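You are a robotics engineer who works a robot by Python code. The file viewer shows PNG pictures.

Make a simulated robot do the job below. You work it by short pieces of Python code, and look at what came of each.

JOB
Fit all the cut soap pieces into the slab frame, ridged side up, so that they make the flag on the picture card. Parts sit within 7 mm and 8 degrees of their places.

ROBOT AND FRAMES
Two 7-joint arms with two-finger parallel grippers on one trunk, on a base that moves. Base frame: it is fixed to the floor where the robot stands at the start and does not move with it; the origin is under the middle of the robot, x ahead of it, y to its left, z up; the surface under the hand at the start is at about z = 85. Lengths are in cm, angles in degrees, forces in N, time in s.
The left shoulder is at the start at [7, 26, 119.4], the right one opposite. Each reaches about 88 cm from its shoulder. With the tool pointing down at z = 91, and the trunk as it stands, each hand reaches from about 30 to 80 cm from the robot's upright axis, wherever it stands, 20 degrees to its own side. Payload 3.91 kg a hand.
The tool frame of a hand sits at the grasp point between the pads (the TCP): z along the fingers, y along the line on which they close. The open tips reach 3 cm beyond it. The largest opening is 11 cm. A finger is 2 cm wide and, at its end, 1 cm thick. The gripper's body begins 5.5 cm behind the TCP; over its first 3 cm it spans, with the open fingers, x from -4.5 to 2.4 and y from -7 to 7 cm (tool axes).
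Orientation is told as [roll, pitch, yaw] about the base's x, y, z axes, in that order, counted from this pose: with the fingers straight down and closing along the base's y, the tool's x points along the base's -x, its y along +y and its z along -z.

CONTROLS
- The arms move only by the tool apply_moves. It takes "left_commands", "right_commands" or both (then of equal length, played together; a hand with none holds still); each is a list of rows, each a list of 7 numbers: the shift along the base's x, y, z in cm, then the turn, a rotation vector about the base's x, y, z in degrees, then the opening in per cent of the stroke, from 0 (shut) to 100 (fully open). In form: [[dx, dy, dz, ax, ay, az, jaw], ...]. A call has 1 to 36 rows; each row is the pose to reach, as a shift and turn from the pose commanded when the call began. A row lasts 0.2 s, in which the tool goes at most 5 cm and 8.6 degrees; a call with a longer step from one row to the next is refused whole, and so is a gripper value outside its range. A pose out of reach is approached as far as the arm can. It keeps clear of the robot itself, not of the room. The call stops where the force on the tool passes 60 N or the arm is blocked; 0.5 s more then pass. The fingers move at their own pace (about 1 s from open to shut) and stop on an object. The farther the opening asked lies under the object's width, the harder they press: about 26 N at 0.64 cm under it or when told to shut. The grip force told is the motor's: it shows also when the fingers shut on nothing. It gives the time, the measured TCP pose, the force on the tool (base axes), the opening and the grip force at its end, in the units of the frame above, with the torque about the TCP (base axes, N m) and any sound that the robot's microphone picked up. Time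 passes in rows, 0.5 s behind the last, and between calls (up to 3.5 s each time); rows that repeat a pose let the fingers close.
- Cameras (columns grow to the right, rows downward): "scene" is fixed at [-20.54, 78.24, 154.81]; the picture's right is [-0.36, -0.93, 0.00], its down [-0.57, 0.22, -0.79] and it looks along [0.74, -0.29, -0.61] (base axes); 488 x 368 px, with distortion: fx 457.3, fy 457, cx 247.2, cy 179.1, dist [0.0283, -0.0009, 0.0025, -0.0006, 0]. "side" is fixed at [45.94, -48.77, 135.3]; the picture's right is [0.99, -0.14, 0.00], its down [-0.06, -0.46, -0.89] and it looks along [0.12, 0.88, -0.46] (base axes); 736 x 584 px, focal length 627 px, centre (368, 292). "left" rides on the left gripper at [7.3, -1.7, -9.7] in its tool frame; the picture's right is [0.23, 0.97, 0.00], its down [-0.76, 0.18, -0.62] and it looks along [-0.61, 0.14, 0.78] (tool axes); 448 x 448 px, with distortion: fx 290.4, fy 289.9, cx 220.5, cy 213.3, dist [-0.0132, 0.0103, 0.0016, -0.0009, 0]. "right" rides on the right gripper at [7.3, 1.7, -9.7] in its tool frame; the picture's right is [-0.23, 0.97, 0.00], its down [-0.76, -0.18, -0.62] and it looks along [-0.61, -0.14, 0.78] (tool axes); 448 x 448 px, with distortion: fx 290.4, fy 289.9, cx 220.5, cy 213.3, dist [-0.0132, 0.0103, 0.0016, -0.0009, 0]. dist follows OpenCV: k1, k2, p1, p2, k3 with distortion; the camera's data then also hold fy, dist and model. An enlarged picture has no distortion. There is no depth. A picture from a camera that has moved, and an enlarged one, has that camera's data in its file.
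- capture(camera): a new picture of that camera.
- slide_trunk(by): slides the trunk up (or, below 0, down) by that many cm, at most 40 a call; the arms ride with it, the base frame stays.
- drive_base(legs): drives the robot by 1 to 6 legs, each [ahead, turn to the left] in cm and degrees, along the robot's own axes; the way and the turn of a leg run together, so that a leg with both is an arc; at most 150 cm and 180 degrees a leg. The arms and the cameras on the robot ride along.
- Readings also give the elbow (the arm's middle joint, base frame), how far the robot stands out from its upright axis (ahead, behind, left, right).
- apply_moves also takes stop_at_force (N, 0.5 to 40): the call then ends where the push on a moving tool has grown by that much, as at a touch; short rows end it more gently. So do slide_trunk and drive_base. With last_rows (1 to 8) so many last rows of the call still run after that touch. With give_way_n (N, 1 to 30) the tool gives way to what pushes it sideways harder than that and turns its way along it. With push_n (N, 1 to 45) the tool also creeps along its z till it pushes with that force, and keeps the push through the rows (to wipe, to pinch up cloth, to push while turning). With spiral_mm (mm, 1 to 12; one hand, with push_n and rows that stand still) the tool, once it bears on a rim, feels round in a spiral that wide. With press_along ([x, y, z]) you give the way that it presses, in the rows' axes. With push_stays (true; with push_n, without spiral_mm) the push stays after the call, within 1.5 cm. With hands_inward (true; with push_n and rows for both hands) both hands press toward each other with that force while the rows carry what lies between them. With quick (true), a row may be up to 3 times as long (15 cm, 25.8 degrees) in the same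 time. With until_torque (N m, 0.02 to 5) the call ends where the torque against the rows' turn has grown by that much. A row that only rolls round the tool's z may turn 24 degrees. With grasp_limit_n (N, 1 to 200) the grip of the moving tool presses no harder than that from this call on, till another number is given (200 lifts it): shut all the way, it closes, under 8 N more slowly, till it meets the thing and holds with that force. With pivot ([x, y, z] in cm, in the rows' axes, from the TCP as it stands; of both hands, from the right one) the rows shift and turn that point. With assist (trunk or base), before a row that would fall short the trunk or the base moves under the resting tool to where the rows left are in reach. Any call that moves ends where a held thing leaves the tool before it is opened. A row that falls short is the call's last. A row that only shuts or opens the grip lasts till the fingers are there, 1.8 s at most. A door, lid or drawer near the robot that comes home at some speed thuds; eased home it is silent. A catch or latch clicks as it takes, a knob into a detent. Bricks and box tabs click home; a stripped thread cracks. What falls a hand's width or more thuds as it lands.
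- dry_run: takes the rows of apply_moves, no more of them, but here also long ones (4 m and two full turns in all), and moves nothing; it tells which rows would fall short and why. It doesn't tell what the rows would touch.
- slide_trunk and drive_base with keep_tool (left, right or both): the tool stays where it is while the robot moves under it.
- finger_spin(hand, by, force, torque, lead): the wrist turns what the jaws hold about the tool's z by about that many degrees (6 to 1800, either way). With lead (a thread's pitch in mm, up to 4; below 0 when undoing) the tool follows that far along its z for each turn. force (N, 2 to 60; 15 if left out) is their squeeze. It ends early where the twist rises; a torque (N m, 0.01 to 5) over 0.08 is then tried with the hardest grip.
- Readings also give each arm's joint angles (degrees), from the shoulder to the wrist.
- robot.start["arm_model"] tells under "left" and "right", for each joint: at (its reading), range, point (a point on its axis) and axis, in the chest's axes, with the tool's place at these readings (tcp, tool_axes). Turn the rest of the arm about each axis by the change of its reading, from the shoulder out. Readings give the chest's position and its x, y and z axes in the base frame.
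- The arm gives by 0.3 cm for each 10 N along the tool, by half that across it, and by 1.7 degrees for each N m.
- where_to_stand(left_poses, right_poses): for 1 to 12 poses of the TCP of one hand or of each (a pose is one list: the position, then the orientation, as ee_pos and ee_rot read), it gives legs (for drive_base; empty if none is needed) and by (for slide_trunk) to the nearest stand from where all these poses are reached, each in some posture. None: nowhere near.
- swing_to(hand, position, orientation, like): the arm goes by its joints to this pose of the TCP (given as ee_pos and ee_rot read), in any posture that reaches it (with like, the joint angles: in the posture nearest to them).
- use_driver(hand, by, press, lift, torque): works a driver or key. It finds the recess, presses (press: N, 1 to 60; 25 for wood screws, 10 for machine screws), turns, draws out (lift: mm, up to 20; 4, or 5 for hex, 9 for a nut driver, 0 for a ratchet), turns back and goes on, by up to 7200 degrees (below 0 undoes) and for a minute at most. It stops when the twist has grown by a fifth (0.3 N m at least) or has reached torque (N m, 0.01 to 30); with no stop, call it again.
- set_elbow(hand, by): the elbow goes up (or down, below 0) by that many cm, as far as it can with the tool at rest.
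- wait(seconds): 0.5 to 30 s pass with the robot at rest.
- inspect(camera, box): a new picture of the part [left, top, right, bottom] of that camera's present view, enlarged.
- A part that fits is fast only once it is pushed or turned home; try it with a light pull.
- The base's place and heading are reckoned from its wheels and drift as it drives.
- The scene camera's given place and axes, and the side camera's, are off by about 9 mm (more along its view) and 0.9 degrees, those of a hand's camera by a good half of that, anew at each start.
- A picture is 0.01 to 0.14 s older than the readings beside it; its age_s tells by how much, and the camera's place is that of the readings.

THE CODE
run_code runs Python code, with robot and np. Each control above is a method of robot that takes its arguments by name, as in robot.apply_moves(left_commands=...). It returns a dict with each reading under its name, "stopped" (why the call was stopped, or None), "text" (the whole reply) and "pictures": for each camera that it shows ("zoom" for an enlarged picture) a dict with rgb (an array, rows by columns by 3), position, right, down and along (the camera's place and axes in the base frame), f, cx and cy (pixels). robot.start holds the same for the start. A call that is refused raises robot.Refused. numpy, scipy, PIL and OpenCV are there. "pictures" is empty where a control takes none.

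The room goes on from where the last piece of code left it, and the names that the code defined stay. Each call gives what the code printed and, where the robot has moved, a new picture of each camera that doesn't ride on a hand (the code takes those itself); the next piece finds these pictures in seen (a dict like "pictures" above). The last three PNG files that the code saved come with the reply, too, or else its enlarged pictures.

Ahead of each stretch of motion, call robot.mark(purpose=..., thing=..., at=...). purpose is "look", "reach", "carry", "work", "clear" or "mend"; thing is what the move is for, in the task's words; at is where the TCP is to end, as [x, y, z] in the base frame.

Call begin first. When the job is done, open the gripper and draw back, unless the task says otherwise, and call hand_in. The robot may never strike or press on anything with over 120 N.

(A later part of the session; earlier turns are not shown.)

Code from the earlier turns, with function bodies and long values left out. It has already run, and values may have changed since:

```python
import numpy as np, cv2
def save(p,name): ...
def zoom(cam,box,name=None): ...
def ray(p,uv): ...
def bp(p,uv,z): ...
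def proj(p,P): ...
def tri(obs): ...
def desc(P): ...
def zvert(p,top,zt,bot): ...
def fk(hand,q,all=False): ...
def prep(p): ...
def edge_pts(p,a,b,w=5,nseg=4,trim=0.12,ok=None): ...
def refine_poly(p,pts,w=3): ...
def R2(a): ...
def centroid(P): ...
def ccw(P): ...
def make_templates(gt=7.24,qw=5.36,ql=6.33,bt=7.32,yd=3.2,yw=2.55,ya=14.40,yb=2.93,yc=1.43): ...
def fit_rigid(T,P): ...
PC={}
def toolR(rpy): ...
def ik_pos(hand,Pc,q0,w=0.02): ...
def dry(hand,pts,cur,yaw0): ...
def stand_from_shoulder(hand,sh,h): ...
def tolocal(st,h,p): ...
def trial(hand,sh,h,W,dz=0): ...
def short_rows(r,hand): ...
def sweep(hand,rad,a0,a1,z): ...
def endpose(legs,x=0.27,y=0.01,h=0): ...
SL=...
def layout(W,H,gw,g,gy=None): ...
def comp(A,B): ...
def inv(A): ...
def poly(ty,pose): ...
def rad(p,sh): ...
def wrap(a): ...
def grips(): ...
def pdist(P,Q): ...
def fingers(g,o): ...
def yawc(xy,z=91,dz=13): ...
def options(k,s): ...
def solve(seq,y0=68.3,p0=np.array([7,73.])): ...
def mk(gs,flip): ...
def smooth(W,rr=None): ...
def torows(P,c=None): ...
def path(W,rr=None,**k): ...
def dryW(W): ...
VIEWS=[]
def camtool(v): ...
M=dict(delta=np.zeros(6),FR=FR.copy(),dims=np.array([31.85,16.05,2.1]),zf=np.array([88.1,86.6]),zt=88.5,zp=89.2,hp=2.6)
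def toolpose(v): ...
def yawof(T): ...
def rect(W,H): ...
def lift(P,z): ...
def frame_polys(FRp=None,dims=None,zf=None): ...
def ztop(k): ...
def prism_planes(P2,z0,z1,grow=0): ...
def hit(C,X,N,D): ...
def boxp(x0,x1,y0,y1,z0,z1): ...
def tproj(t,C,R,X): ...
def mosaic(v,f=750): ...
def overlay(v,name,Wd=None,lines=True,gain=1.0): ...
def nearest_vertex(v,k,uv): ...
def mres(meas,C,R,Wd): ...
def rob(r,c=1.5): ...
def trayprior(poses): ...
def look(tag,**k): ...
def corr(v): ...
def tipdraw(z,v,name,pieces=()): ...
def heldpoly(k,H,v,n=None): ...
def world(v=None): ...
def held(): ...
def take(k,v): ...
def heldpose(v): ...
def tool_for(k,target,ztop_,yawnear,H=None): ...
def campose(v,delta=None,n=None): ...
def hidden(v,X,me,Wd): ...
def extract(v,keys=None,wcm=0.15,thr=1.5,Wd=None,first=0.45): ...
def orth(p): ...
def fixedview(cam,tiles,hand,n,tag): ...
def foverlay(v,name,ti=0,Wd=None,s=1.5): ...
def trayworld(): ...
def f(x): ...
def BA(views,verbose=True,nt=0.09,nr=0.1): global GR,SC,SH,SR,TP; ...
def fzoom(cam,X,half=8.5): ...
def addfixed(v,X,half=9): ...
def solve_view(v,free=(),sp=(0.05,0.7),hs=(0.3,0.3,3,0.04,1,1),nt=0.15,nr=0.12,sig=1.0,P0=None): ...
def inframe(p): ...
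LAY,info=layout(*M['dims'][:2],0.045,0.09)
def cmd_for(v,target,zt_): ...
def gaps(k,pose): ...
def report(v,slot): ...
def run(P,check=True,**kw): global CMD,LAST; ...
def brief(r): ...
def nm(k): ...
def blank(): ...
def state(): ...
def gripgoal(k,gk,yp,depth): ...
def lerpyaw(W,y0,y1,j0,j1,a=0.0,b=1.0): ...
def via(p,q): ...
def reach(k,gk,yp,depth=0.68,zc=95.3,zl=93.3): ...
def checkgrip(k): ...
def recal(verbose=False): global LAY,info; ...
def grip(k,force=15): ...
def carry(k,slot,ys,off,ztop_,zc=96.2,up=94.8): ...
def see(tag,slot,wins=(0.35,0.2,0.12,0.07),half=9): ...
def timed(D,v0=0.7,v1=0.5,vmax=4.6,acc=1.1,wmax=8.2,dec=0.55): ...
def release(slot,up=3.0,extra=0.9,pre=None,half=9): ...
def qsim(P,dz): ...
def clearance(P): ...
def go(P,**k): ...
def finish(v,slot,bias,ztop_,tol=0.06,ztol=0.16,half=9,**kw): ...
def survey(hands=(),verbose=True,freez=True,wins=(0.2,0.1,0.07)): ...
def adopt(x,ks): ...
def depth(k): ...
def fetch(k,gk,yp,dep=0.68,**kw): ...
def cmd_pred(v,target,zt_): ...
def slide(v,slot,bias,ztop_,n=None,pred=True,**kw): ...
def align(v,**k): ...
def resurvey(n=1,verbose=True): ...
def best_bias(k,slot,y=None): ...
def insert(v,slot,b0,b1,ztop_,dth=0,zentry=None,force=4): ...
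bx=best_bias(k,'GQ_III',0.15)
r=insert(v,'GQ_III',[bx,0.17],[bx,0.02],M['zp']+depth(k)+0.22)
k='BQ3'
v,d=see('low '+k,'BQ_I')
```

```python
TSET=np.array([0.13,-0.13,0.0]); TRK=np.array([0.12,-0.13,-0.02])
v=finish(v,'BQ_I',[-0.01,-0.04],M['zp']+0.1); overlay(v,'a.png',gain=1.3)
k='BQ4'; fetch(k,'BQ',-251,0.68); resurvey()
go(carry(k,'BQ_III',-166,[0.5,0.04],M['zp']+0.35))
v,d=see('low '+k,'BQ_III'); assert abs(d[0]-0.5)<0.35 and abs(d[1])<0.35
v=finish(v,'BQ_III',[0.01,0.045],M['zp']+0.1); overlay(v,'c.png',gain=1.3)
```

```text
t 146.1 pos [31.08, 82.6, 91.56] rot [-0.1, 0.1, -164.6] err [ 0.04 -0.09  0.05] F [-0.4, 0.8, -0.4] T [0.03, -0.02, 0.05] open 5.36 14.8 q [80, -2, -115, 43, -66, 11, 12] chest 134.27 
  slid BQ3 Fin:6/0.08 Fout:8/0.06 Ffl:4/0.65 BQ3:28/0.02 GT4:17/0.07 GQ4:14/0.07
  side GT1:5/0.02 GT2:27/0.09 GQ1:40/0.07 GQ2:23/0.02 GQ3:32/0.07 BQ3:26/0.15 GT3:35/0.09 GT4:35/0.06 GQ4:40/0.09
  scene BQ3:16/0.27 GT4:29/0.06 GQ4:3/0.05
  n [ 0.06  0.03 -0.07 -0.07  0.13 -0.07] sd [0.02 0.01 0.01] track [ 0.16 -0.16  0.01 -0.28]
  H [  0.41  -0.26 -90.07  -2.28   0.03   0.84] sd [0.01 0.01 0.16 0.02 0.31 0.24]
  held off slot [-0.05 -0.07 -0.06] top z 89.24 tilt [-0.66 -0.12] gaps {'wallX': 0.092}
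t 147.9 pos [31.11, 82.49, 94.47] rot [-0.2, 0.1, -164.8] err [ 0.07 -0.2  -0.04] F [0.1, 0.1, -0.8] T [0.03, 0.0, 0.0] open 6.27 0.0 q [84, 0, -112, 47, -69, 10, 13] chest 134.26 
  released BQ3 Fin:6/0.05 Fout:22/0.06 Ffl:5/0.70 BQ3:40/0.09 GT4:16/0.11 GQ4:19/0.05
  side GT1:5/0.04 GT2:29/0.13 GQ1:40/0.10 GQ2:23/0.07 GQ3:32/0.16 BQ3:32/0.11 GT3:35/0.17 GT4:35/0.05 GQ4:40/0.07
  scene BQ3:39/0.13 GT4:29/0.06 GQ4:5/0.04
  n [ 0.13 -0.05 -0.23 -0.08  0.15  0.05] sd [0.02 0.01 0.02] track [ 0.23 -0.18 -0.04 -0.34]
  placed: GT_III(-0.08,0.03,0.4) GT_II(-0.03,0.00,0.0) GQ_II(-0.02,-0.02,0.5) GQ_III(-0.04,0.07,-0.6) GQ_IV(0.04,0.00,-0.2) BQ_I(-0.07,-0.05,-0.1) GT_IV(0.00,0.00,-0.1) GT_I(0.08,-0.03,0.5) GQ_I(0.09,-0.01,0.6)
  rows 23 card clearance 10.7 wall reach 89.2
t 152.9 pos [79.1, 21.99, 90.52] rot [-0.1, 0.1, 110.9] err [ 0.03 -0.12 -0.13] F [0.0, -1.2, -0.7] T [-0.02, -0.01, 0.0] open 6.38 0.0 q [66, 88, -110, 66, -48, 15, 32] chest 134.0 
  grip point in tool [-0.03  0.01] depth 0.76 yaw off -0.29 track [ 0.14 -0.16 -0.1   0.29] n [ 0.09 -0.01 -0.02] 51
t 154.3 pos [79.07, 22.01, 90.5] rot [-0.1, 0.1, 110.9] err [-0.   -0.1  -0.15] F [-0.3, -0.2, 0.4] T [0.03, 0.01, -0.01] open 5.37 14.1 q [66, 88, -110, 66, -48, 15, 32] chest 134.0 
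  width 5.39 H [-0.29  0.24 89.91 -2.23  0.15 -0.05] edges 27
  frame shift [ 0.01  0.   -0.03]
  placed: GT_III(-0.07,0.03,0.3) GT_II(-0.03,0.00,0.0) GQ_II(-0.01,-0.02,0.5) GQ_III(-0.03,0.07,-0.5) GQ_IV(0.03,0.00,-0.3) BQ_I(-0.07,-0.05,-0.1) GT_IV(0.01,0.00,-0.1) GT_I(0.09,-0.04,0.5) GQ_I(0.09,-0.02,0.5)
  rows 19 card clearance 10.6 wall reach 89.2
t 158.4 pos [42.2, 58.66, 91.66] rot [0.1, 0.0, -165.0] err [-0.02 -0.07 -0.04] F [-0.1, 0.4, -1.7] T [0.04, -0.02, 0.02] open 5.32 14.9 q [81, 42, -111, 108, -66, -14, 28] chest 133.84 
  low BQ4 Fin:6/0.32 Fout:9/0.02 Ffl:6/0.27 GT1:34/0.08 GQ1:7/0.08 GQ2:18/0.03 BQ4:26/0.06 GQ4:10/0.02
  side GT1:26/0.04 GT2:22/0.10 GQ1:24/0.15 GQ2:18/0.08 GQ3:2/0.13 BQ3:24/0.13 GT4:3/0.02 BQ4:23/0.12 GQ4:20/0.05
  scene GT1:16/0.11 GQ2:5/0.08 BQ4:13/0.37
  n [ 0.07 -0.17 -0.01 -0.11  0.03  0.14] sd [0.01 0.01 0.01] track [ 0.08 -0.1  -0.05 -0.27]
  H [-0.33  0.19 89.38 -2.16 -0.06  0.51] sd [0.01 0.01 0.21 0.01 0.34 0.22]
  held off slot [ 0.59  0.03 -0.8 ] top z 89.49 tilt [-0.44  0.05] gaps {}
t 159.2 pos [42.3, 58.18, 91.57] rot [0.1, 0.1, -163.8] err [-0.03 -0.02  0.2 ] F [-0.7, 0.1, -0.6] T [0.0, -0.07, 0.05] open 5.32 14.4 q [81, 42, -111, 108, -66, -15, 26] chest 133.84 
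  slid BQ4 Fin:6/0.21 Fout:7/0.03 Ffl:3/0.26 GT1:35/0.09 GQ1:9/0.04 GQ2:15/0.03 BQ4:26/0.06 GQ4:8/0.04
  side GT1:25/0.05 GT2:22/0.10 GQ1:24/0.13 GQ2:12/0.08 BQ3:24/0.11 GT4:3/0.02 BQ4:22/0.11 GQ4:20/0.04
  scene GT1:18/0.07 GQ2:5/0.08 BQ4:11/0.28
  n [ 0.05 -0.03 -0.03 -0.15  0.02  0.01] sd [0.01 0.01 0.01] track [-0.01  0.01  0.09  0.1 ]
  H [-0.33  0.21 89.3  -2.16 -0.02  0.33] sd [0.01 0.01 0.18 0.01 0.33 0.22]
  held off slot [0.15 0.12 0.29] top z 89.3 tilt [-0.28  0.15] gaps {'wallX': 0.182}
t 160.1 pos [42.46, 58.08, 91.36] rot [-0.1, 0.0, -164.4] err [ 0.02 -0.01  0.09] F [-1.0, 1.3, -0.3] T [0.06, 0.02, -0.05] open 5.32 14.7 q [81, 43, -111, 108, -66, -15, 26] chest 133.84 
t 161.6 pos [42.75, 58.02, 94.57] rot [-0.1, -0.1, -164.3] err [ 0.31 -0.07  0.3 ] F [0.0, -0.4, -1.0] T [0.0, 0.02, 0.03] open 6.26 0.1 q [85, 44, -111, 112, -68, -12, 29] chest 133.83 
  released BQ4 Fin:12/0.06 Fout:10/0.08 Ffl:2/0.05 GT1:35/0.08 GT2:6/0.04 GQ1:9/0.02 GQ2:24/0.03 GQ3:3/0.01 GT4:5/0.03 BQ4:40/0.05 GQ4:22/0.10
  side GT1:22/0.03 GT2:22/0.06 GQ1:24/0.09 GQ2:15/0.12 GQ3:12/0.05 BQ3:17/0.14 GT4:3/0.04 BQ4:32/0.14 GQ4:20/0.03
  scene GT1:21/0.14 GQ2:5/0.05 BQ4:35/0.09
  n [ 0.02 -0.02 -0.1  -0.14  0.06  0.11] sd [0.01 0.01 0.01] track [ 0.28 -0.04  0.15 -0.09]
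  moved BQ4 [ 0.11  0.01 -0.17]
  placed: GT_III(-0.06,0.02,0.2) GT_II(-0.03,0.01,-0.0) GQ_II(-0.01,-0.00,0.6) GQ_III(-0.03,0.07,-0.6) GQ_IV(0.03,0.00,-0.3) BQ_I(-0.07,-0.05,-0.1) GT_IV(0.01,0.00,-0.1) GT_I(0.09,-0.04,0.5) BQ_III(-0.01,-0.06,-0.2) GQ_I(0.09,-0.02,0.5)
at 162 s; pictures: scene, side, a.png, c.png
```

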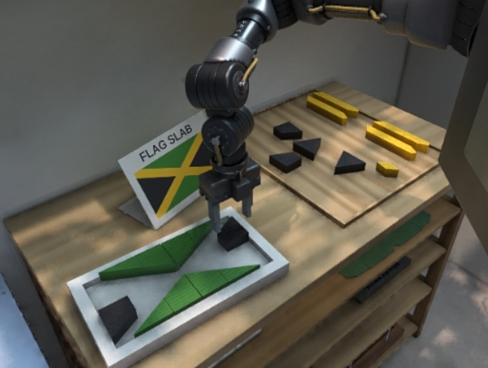

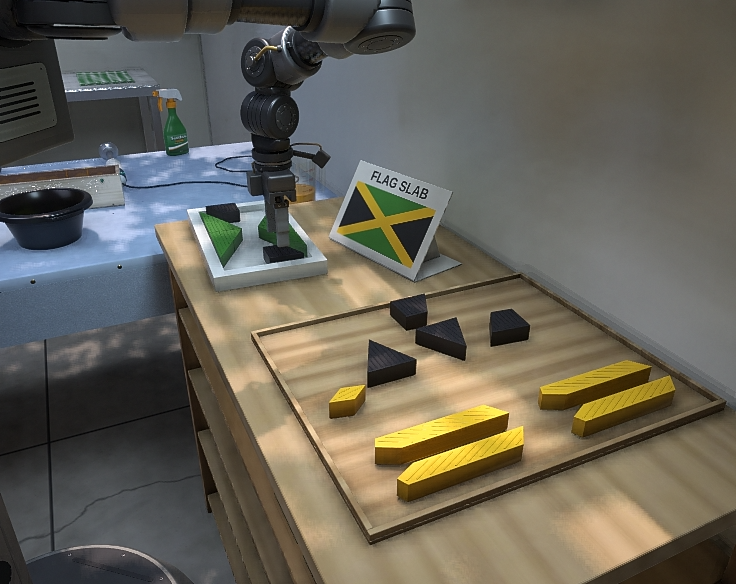

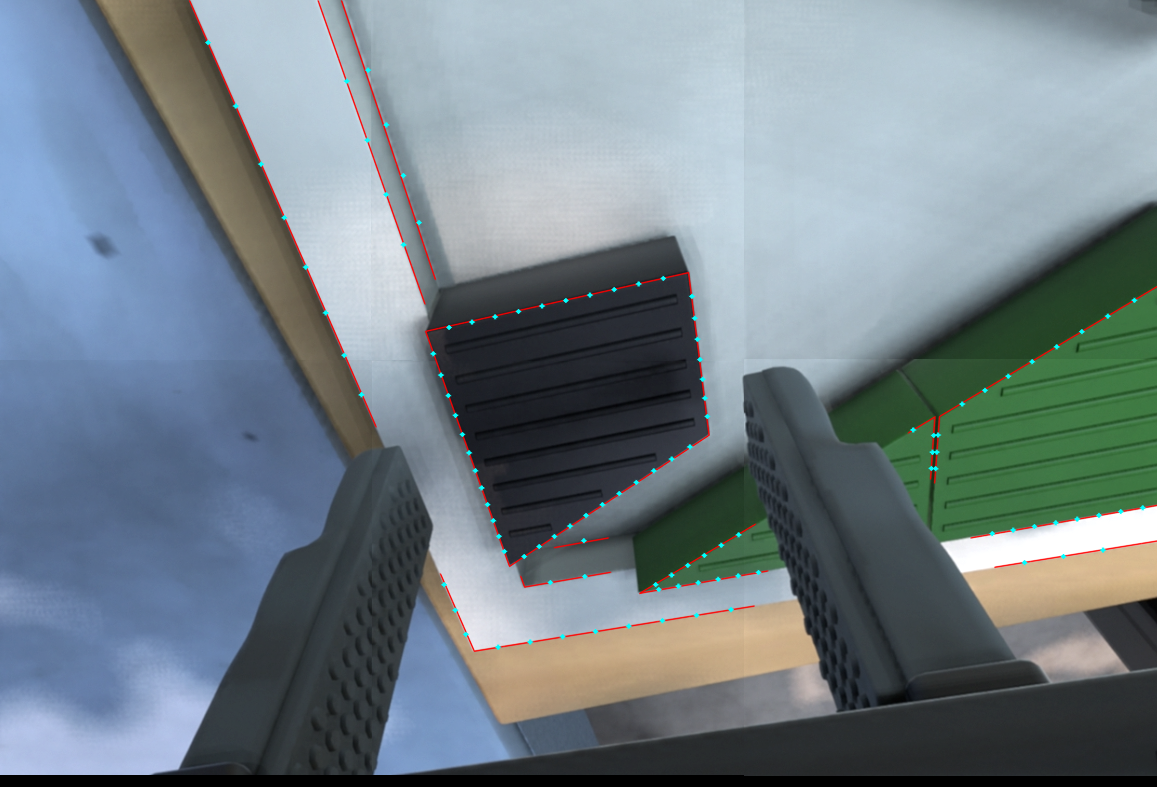

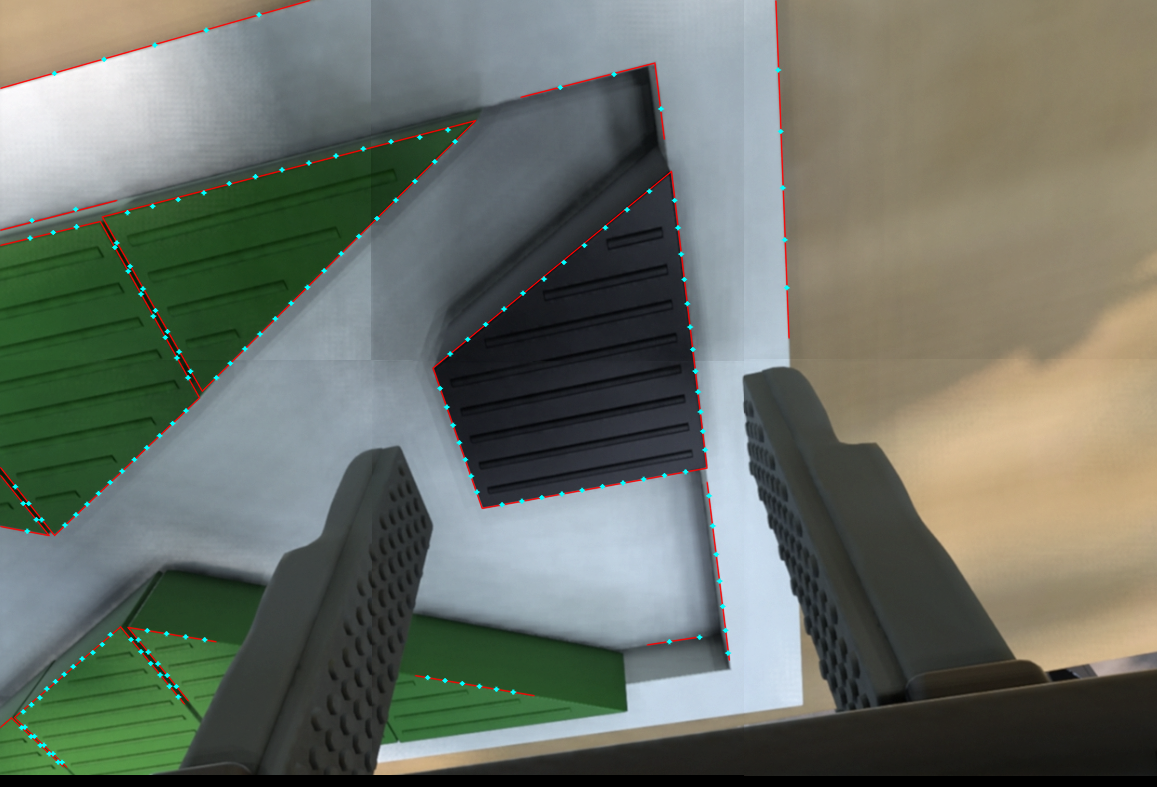

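```python
k='BQ1'; fetch(k,'BQm',-162,0.68); resurvey()
go(carry(k,'BQ_IV',-166,[-0.5,-0.5],M['zp']+0.35))
v,d=see('low '+k,'BQ_IV'); assert abs(d[0]+0.5)<0.35 and abs(d[1]+0.5)<0.35
v=finish(v,'BQ_IV',[0.0,-0.01],M['zp']+0.12); overlay(v,'a.png',gain=1.3)
k='BQ2'; fetch(k,'BQm',-169,0.68); resurvey()
go(carry(k,'BQ_II',-166,[0.5,0.5],M['zp']+0.35))
v,d=see('low '+k,'BQ_II'); assert abs(d[0]-0.5)<0.35 and abs(d[1]-0.5)<0.35
v=finish(v,'BQ_II',[0.0,0.02],M['zp']+0.12); overlay(v,'c.png',gain=1.3)
```

```text
rows 13 card clearance 9.8 wall reach 81.6
t 164.8 pos [63.32, 36.19, 90.79] rot [0.0, -0.1, -160.3] err [ 0.05 -0.12  0.14] F [0.0, -0.3, -0.3] T [0.0, 0.04, 0.02] open 6.46 0.0 q [82, 83, -119, 104, -54, -9, -24] chest 133.99 
  grip point in tool [ 0.04 -0.02] depth 0.55 yaw off 0.22 track [ 0.1  -0.15  0.11 -0.22] n [ 0.14  0.1  -0.14] 62
t 165.9 pos [63.34, 36.21, 90.78] rot [0.0, -0.1, -160.3] err [ 0.07 -0.1   0.13] F [-0.8, 0.1, 0.5] T [0.0, -0.02, -0.01] open 5.36 14.6 q [82, 83, -119, 104, -54, -9, -24] chest 133.99 
  width 5.39 H [-0.39 -0.25 90.01 -2.45 -0.09  0.76] edges 27
  frame shift [ 0.01  0.   -0.02]
  placed: GT_III(-0.06,0.03,0.2) GT_II(-0.03,0.00,0.0) GQ_II(-0.01,-0.01,0.5) GQ_III(-0.03,0.07,-0.6) GQ_IV(0.03,0.00,-0.3) BQ_I(-0.07,-0.05,0.1) GT_IV(0.01,0.00,-0.1) GT_I(0.09,-0.04,0.5) BQ_III(-0.02,-0.06,-0.1) GQ_I(0.09,-0.02,0.5)
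  rows 20 card clearance 5.6 wall reach 81.6
t 170.4 pos [36.1, 83.49, 91.94] rot [-0.2, 0.0, -165.0] err [ 0.2  -0.03  0.02] F [0.0, -0.5, -0.1] T [-0.02, 0.03, 0.02] open 5.34 15.4 q [80, -2, -117, 31, -67, 17, 2] chest 134.19 
  low BQ1 Fin:2/0.52 Fout:11/0.07 BQ1:27/0.03 GQ3:14/0.05 BQ3:23/0.03 GT3:34/0.06 GQ4:5/0.03
  side GT1:35/0.05 GT2:21/0.08 GQ1:40/0.10 BQ1:23/0.16 GQ2:40/0.06 GQ3:39/0.04 BQ3:39/0.12 GT3:34/0.09 GT4:35/0.06 BQ4:15/0.01 GQ4:40/0.09
  scene BQ1:13/0.16 GQ3:5/0.09 BQ3:33/0.08 GT3:6/0.12 GT4:11/0.04
  n [ 0.04 -0.09 -0.07 -0.13  0.   -0.04] sd [0.01 0.01 0.01] track [ 0.26  0.01  0.02 -0.16]
  H [-0.39 -0.26 90.17 -2.46 -0.07  0.36] sd [0.01 0.01 0.2  0.02 0.34 0.25]
  held off slot [-0.39 -0.68 -0.  ] top z 89.48 tilt [-0.31 -0.25] gaps {'wallX': 0.434}
t 171.4 pos [35.26, 83.77, 91.6] rot [-0.2, 0.1, -164.9] err [ 0.03 -0.07 -0.08] F [-0.2, -0.3, -0.9] T [0.03, -0.01, 0.01] open 5.34 15.2 q [80, -4, -118, 30, -67, 17, 2] chest 134.19 
  slid BQ1 Fin:3/0.15 Fout:8/0.07 BQ1:24/0.13 GQ3:9/0.04 BQ3:14/0.01 GT3:30/0.09 GQ4:4/0.13
  side GT1:35/0.05 GT2:21/0.09 GQ1:40/0.08 BQ1:25/0.33 GQ2:40/0.06 GQ3:39/0.03 BQ3:39/0.18 GT3:34/0.12 GT4:35/0.05 BQ4:15/0.01 GQ4:40/0.09
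  scene BQ1:15/0.11 GQ3:3/0.06 BQ3:33/0.07 GT4:11/0.04
  n [ 0.09 -0.02 -0.01 -0.06 -0.02 -0.02] sd [0.01 0.01 0.01] track [ 0.14 -0.14  0.05 -0.21]
  H [-0.42 -0.26 90.4  -2.45  0.38  0.46] sd [0.01 0.01 0.21 0.02 0.34 0.29]
  held off slot [-0.01  0.01  0.17] top z 89.27 tilt [-0.57  0.04] gaps {'wallX': 0.04, 'BQ3': 0.018}
t 172.8 pos [35.48, 83.68, 94.77] rot [-0.3, 0.1, -164.9] err [ 0.25 -0.16  0.09] F [0.0, 0.8, 0.0] T [0.02, 0.01, 0.02] open 6.27 0.0 q [83, 0, -114, 37, -70, 14, 4] chest 134.19 
  released BQ1 Fin:5/0.12 Fout:13/0.05 GQ1:4/0.04 BQ1:40/0.12 GQ3:14/0.16 BQ3:40/0.07 GT3:30/0.12 GT4:5/0.11 GQ4:14/0.13
  side GT1:35/0.04 GT2:25/0.12 GQ1:40/0.08 BQ1:40/0.13 GQ2:40/0.04 GQ3:39/0.02 BQ3:38/0.11 GT3:34/0.11 GT4:35/0.05 BQ4:20/0.02 GQ4:40/0.07
  scene BQ1:31/0.04 GQ3:9/0.09 BQ3:35/0.07 GT3:22/0.07 GT4:13/0.04
  n [ 0.06 -0.12 -0.01 -0.11  0.03  0.04] sd [0.01 0.01 0.01] track [ 0.2  -0.15  0.05 -0.16]
  moved BQ1 [ 0.08  0.06 -0.01]
  placed: GT_III(-0.06,0.03,0.2) GT_II(-0.03,0.01,0.0) GQ_II(-0.01,-0.02,0.5) BQ_IV(0.03,-0.08,0.2) GQ_III(-0.03,0.07,-0.6) GQ_IV(0.03,0.00,-0.2) BQ_I(-0.07,-0.04,-0.2) GT_IV(-0.01,-0.00,-0.1) GT_I(0.09,-0.03,0.6) BQ_III(-0.02,-0.06,-0.1) GQ_I(0.09,-0.02,0.5)
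  rows 22 card clearance 8.7 wall reach 92.9
t 177.6 pos [76.98, 30.69, 90.74] rot [-0.2, 0.0, -167.6] err [-0.14 -0.08  0.09] F [0.0, 1.1, -0.2] T [-0.02, -0.02, 0.0] open 6.45 0.0 q [70, 83, -108, 71, -53, 9, -42] chest 134.26 
  grip point in tool [0.17 0.  ] depth 0.58 yaw off -0.09 track [-0.04 -0.17  0.08  0.09] n [-0.03 -0.08 -0.17] 40
t 179.0 pos [77.07, 30.6, 90.59] rot [-0.2, 0.0, -167.6] err [-0.05 -0.17 -0.06] F [-0.7, 0.3, 0.6] T [0.02, 0.01, 0.01] open 5.36 14.3 q [70, 83, -108, 72, -53, 9, -42] chest 134.26 
  width 5.39 H [  0.25   0.21 -89.61  -2.43   0.62  -0.05] edges 26
  frame shift [ 0.01  0.   -0.03]
  placed: GT_III(-0.07,0.02,0.3) GT_II(-0.03,0.01,0.0) GQ_II(-0.01,-0.02,0.5) BQ_IV(0.03,-0.10,0.1) GQ_III(-0.03,0.07,-0.5) GQ_IV(0.03,-0.00,-0.4) BQ_I(-0.07,-0.04,-0.2) GT_IV(-0.01,-0.00,-0.1) GT_I(0.09,-0.04,0.5) BQ_III(-0.01,-0.06,0.2) GQ_I(0.09,-0.02,0.4)
  rows 18 card clearance 10.3 wall reach 92.9
t 182.9 pos [37.46, 57.04, 92.06] rot [-0.1, -0.1, -165.2] err [ 0.2  -0.3   0.16] F [-0.4, 0.3, -1.4] T [0.01, -0.01, 0.01] open 5.36 15.3 q [82, 37, -114, 115, -66, -18, 39] chest 134.07 
  low BQ2 Fin:1/0.53 Fout:19/0.04 GT1:2/0.43 GT2:14/0.06 GQ1:21/0.09 BQ2:27/0.05 BQ4:25/0.03 GQ4:14/0.03
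  side GT1:35/0.04 GT2:35/0.16 GQ1:31/0.16 GQ2:38/0.09 GQ3:24/0.09 BQ2:26/0.05 BQ3:8/0.11 GT3:18/0.12 GT4:33/0.07 BQ4:40/0.19 GQ4:26/0.10
  scene GT1:3/0.25 GT2:29/0.03 GQ1:8/0.04 BQ2:16/0.19
  n [ 0.1  -0.01 -0.06 -0.06  0.03  0.02] sd [0.01 0.01 0.01] track [ 0.16 -0.31  0.12  0.02]
  H [  0.21   0.23 -89.98  -2.35   0.52   0.35] sd [0.01 0.01 0.17 0.02 0.31 0.2 ]
  held off slot [ 0.28  0.47 -0.35] top z 89.66 tilt [-0.28  0.46] gaps {'wallX': 0.31}
t 184.0 pos [38.02, 56.87, 91.59] rot [-0.2, 0.0, -164.7] err [ 0.23 -0.15  0.05] F [0.9, 1.4, -0.7] T [0.06, 0.01, 0.03] open 5.36 14.6 q [81, 38, -114, 115, -65, -18, 37] chest 134.07 
  slid BQ2 Fin:2/0.01 Fout:5/0.04 GT1:3/0.48 GT2:13/0.04 GQ1:18/0.06 BQ2:27/0.05 BQ4:28/0.06 GQ4:12/0.03
  side GT1:35/0.03 GT2:35/0.14 GQ1:32/0.18 GQ2:30/0.11 GQ3:19/0.08 BQ2:25/0.08 BQ3:10/0.13 GT3:12/0.12 GT4:35/0.07 BQ4:39/0.30 GQ4:24/0.10
  scene GT1:3/0.23 GT2:29/0.04 GQ1:8/0.03 BQ2:16/0.26
  n [ 0.06  0.04 -0.   -0.08 -0.   -0.02] sd [0.01 0.01 0.01] track [ 0.21 -0.17  0.02  0.17]
  H [  0.22   0.22 -90.04  -2.37   0.39   0.23] sd [0.01 0.01 0.16 0.02 0.31 0.2 ]
  held off slot [-0.03 -0.04  0.09] top z 89.18 tilt [-0.19  0.27] gaps {'wallX': 0.011, 'BQ4': 0.142}
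t 185.4 pos [37.87, 56.85, 94.64] rot [-0.3, 0.0, -164.7] err [ 0.08 -0.17  0.1 ] F [-0.7, -0.6, 0.4] T [0.01, 0.0, -0.02] open 6.25 0.1 q [85, 39, -113, 118, -68, -16, 40] chest 134.07 
  released BQ2 Fin:2/0.08 Fout:21/0.04 Ffl:1/0.25 GT1:8/0.12 GT2:16/0.07 GQ1:25/0.05 GQ2:7/0.07 BQ2:40/0.05 BQ4:27/0.04 GQ4:22/0.03
  side GT1:35/0.02 GT2:35/0.19 GQ1:36/0.15 GQ2:35/0.06 GQ3:31/0.08 BQ2:33/0.08 BQ3:9/0.36 GT3:17/0.10 GT4:35/0.07 BQ4:40/0.22 GQ4:37/0.06
  scene GT1:11/0.18 GT2:31/0.03 GQ1:9/0.05 BQ2:32/0.14 BQ4:15/0.15
  n [ 0.07  0.03 -0.1  -0.13  0.03  0.05] sd [0.01 0.01 0.01] track [ 0.16 -0.17  0.03  0.15]
  moved BQ2 [-0.06 -0.   -0.06]
  placed: GT_III(-0.06,0.02,0.2) GT_II(-0.03,0.01,-0.1) GQ_II(-0.01,-0.01,0.5) BQ_IV(0.03,-0.10,0.1) GQ_III(-0.03,0.07,-0.5) GQ_IV(0.03,0.00,-0.4) BQ_II(-0.02,0.02,0.0) BQ_I(-0.07,-0.04,-0.2) GT_IV(-0.01,0.00,-0.1) GT_I(0.09,-0.04,0.6) BQ_III(-0.01,-0.08,0.2) GQ_I(0.09,-0.03,0.4)
at 185 s; pictures: scene, side, a.png, c.png
```

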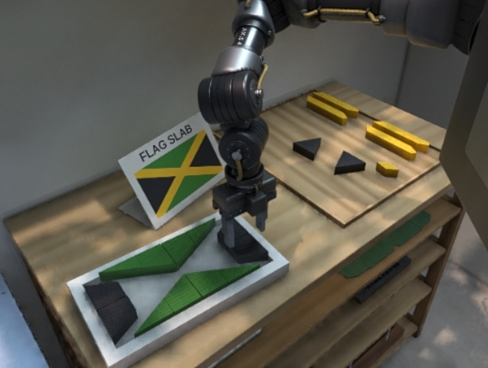

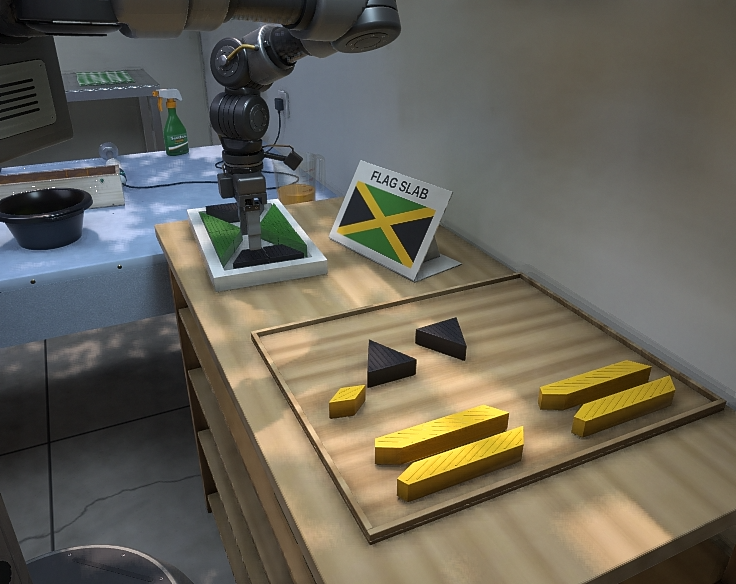

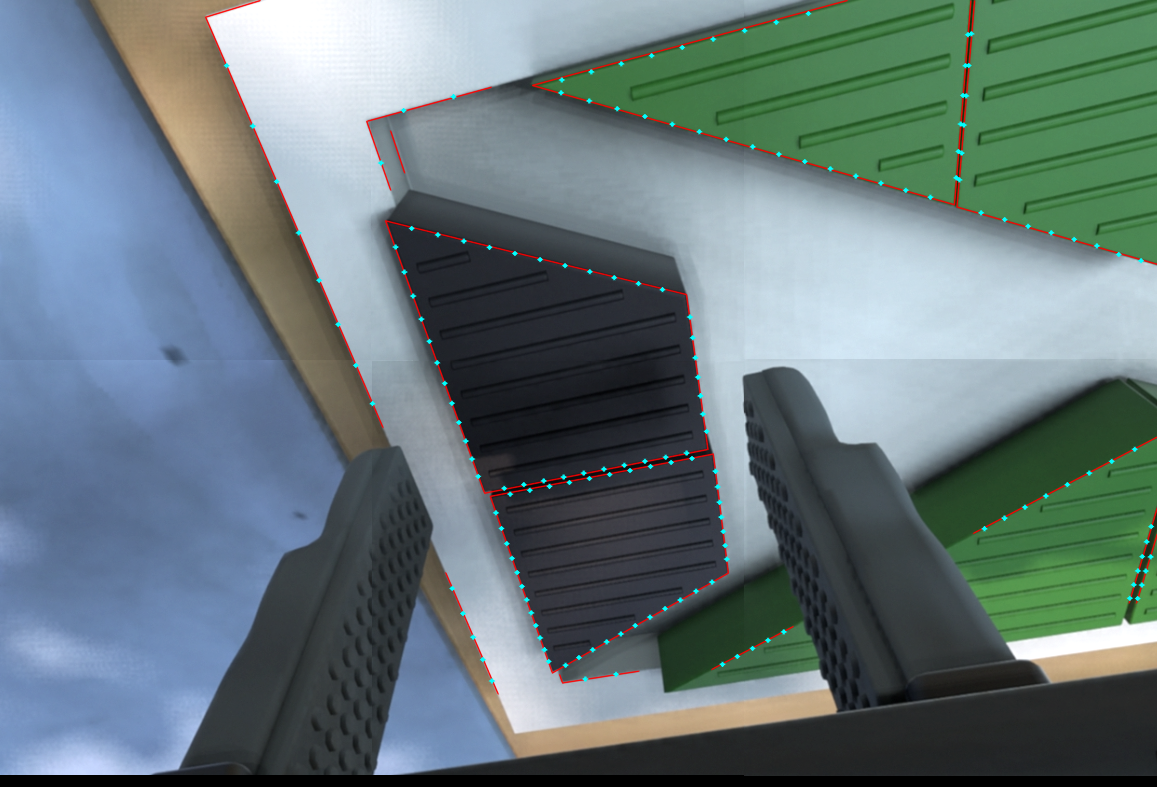

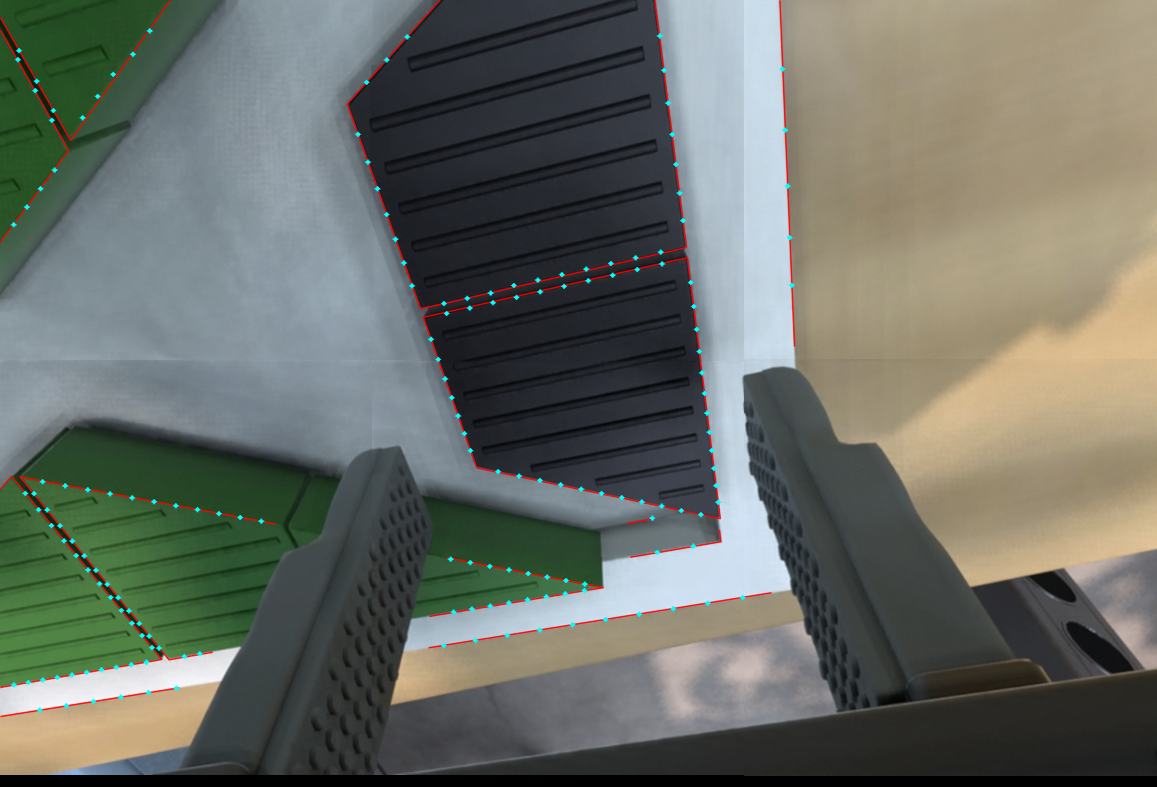

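```python
from scipy.optimize import minimize
def allgaps(ty,pose,skip=()):
    P=poly(ty,pose); W,H=M['dims'][:2]; o={'wallX':W/2-np.abs(P[:,0]).max(),'wallY':H/2-np.abs(P[:,1]).max()}
    for j,q in PC.items():
        if q['where']=='placed' and j not in skip: o[j]=pdist(P,poly(q['type'],inframe(q['pose'])))
    return o
def best_pose(slot,back=0.0,verbose=True):
    ty=SL[slot][0]; p0=LAY[slot].copy(); d=-p0[:2]/max(np.linalg.norm(p0[:2]),1e-9)
    if slot[0]=='Y' and slot!='YD':
        d=-np.sign(p0[:2])*np.array([2,1])/5**.5; n=np.array([-d[1],d[0]])
        pose=lambda x:p0+np.r_[d*back+n*x[0],x[1]*8]; x0=np.zeros(2)
    else: pose=lambda x:p0+np.r_[x[0],x[1],x[2]*25]; x0=np.zeros(3)
    def f(x):
        g=np.array([b for a,b in allgaps(ty,pose(x)).items() if not(a.startswith('wall') and slot!='YD')]); return np.log(np.exp(-g[g<1]*150).sum())/150+0.01*(x@x)
    s=minimize(f,x0,method='Nelder-Mead',options=dict(xatol=2e-3,fatol=1e-4,initial_simplex=np.vstack([x0,x0+0.05*np.eye(len(x0))]))); p=pose(s.x)
    if verbose: print('  ',slot,p-p0,{a:round(float(b),3) for a,b in allgaps(ty,p).items() if b<0.4})
    return p-p0
k='BT1'; fetch(k,'BT',-163,0.7); resurvey(2)
for s_ in ('Y_I','Y_II','Y_III','Y_IV'): best_pose(s_)
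overlay(VIEWS[-1],'c.png',gain=1.3)
```

```text
rows 15 card clearance 17.3 wall reach 71.5
t 188.7 pos [56.89, 23.49, 90.54] rot [0.0, -0.1, -161.1] err [ 0.01 -0.23 -0.09] F [0.5, -0.2, 0.0] T [0.0, 0.02, -0.02] open 8.39 0.0 q [78, 101, -126, 119, -45, -19, -31] chest 134.21 
  grip point in tool [ 0.08 -0.09] depth 0.75 yaw off 0.19 track [ 0.08 -0.24 -0.07 -0.19] n [-0.02  0.11 -0.04] 43
t 189.8 pos [56.95, 23.5, 90.46] rot [0.0, -0.1, -161.1] err [ 0.07 -0.22 -0.17] F [0.2, 0.1, 0.5] T [0.0, -0.02, -0.02] open 7.3 15.0 q [78, 101, -126, 119, -45, -19, -31] chest 134.21 
  width 7.33 H [-0.11  1.21 90.26 -2.24  0.34 -0.17] edges 37
  frame shift [ 0.01  0.   -0.03]
  placed: GT_III(-0.06,0.02,0.2) GT_II(-0.02,0.01,-0.0) GQ_II(-0.01,-0.01,0.5) BQ_IV(0.03,-0.09,0.2) GQ_III(-0.04,0.07,-0.6) GQ_IV(0.03,-0.00,-0.4) BQ_II(-0.02,0.02,0.0) BQ_I(-0.07,-0.04,-0.2) GT_IV(-0.01,-0.00,-0.1) GT_I(0.09,-0.04,0.5) BQ_III(-0.02,-0.07,0.2) GQ_I(0.09,-0.02,0.4)
   Y_I [ 0.02 -0.03  0.53] {'wallX': 0.05, 'wallY': 0.019, 'GQ1': 0.287, 'BQ3': 0.101, 'GT4': 0.102, 'GQ4': 0.146}
   Y_II [-0.01 -0.01 -0.36] {'wallX': 0.055, 'wallY': 0.018, 'GT2': 0.123, 'GQ1': 0.123, 'BQ2': 0.119, 'GQ4': 0.324}
   Y_III [-0.01  0.02  0.63] {'wallX': 0.06, 'wallY': -0.005, 'GT1': 0.079, 'GQ2': 0.079, 'GQ3': 0.303, 'BQ4': 0.073}
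   Y_IV [-0.02 -0.03 -0.3 ] {'wallX': 0.073, 'wallY': -0.014, 'BQ1': 0.093, 'GQ2': 0.181, 'GQ3': 0.101, 'GT3': 0.096}
at 190 s; pictures: scene, side, c.png
```

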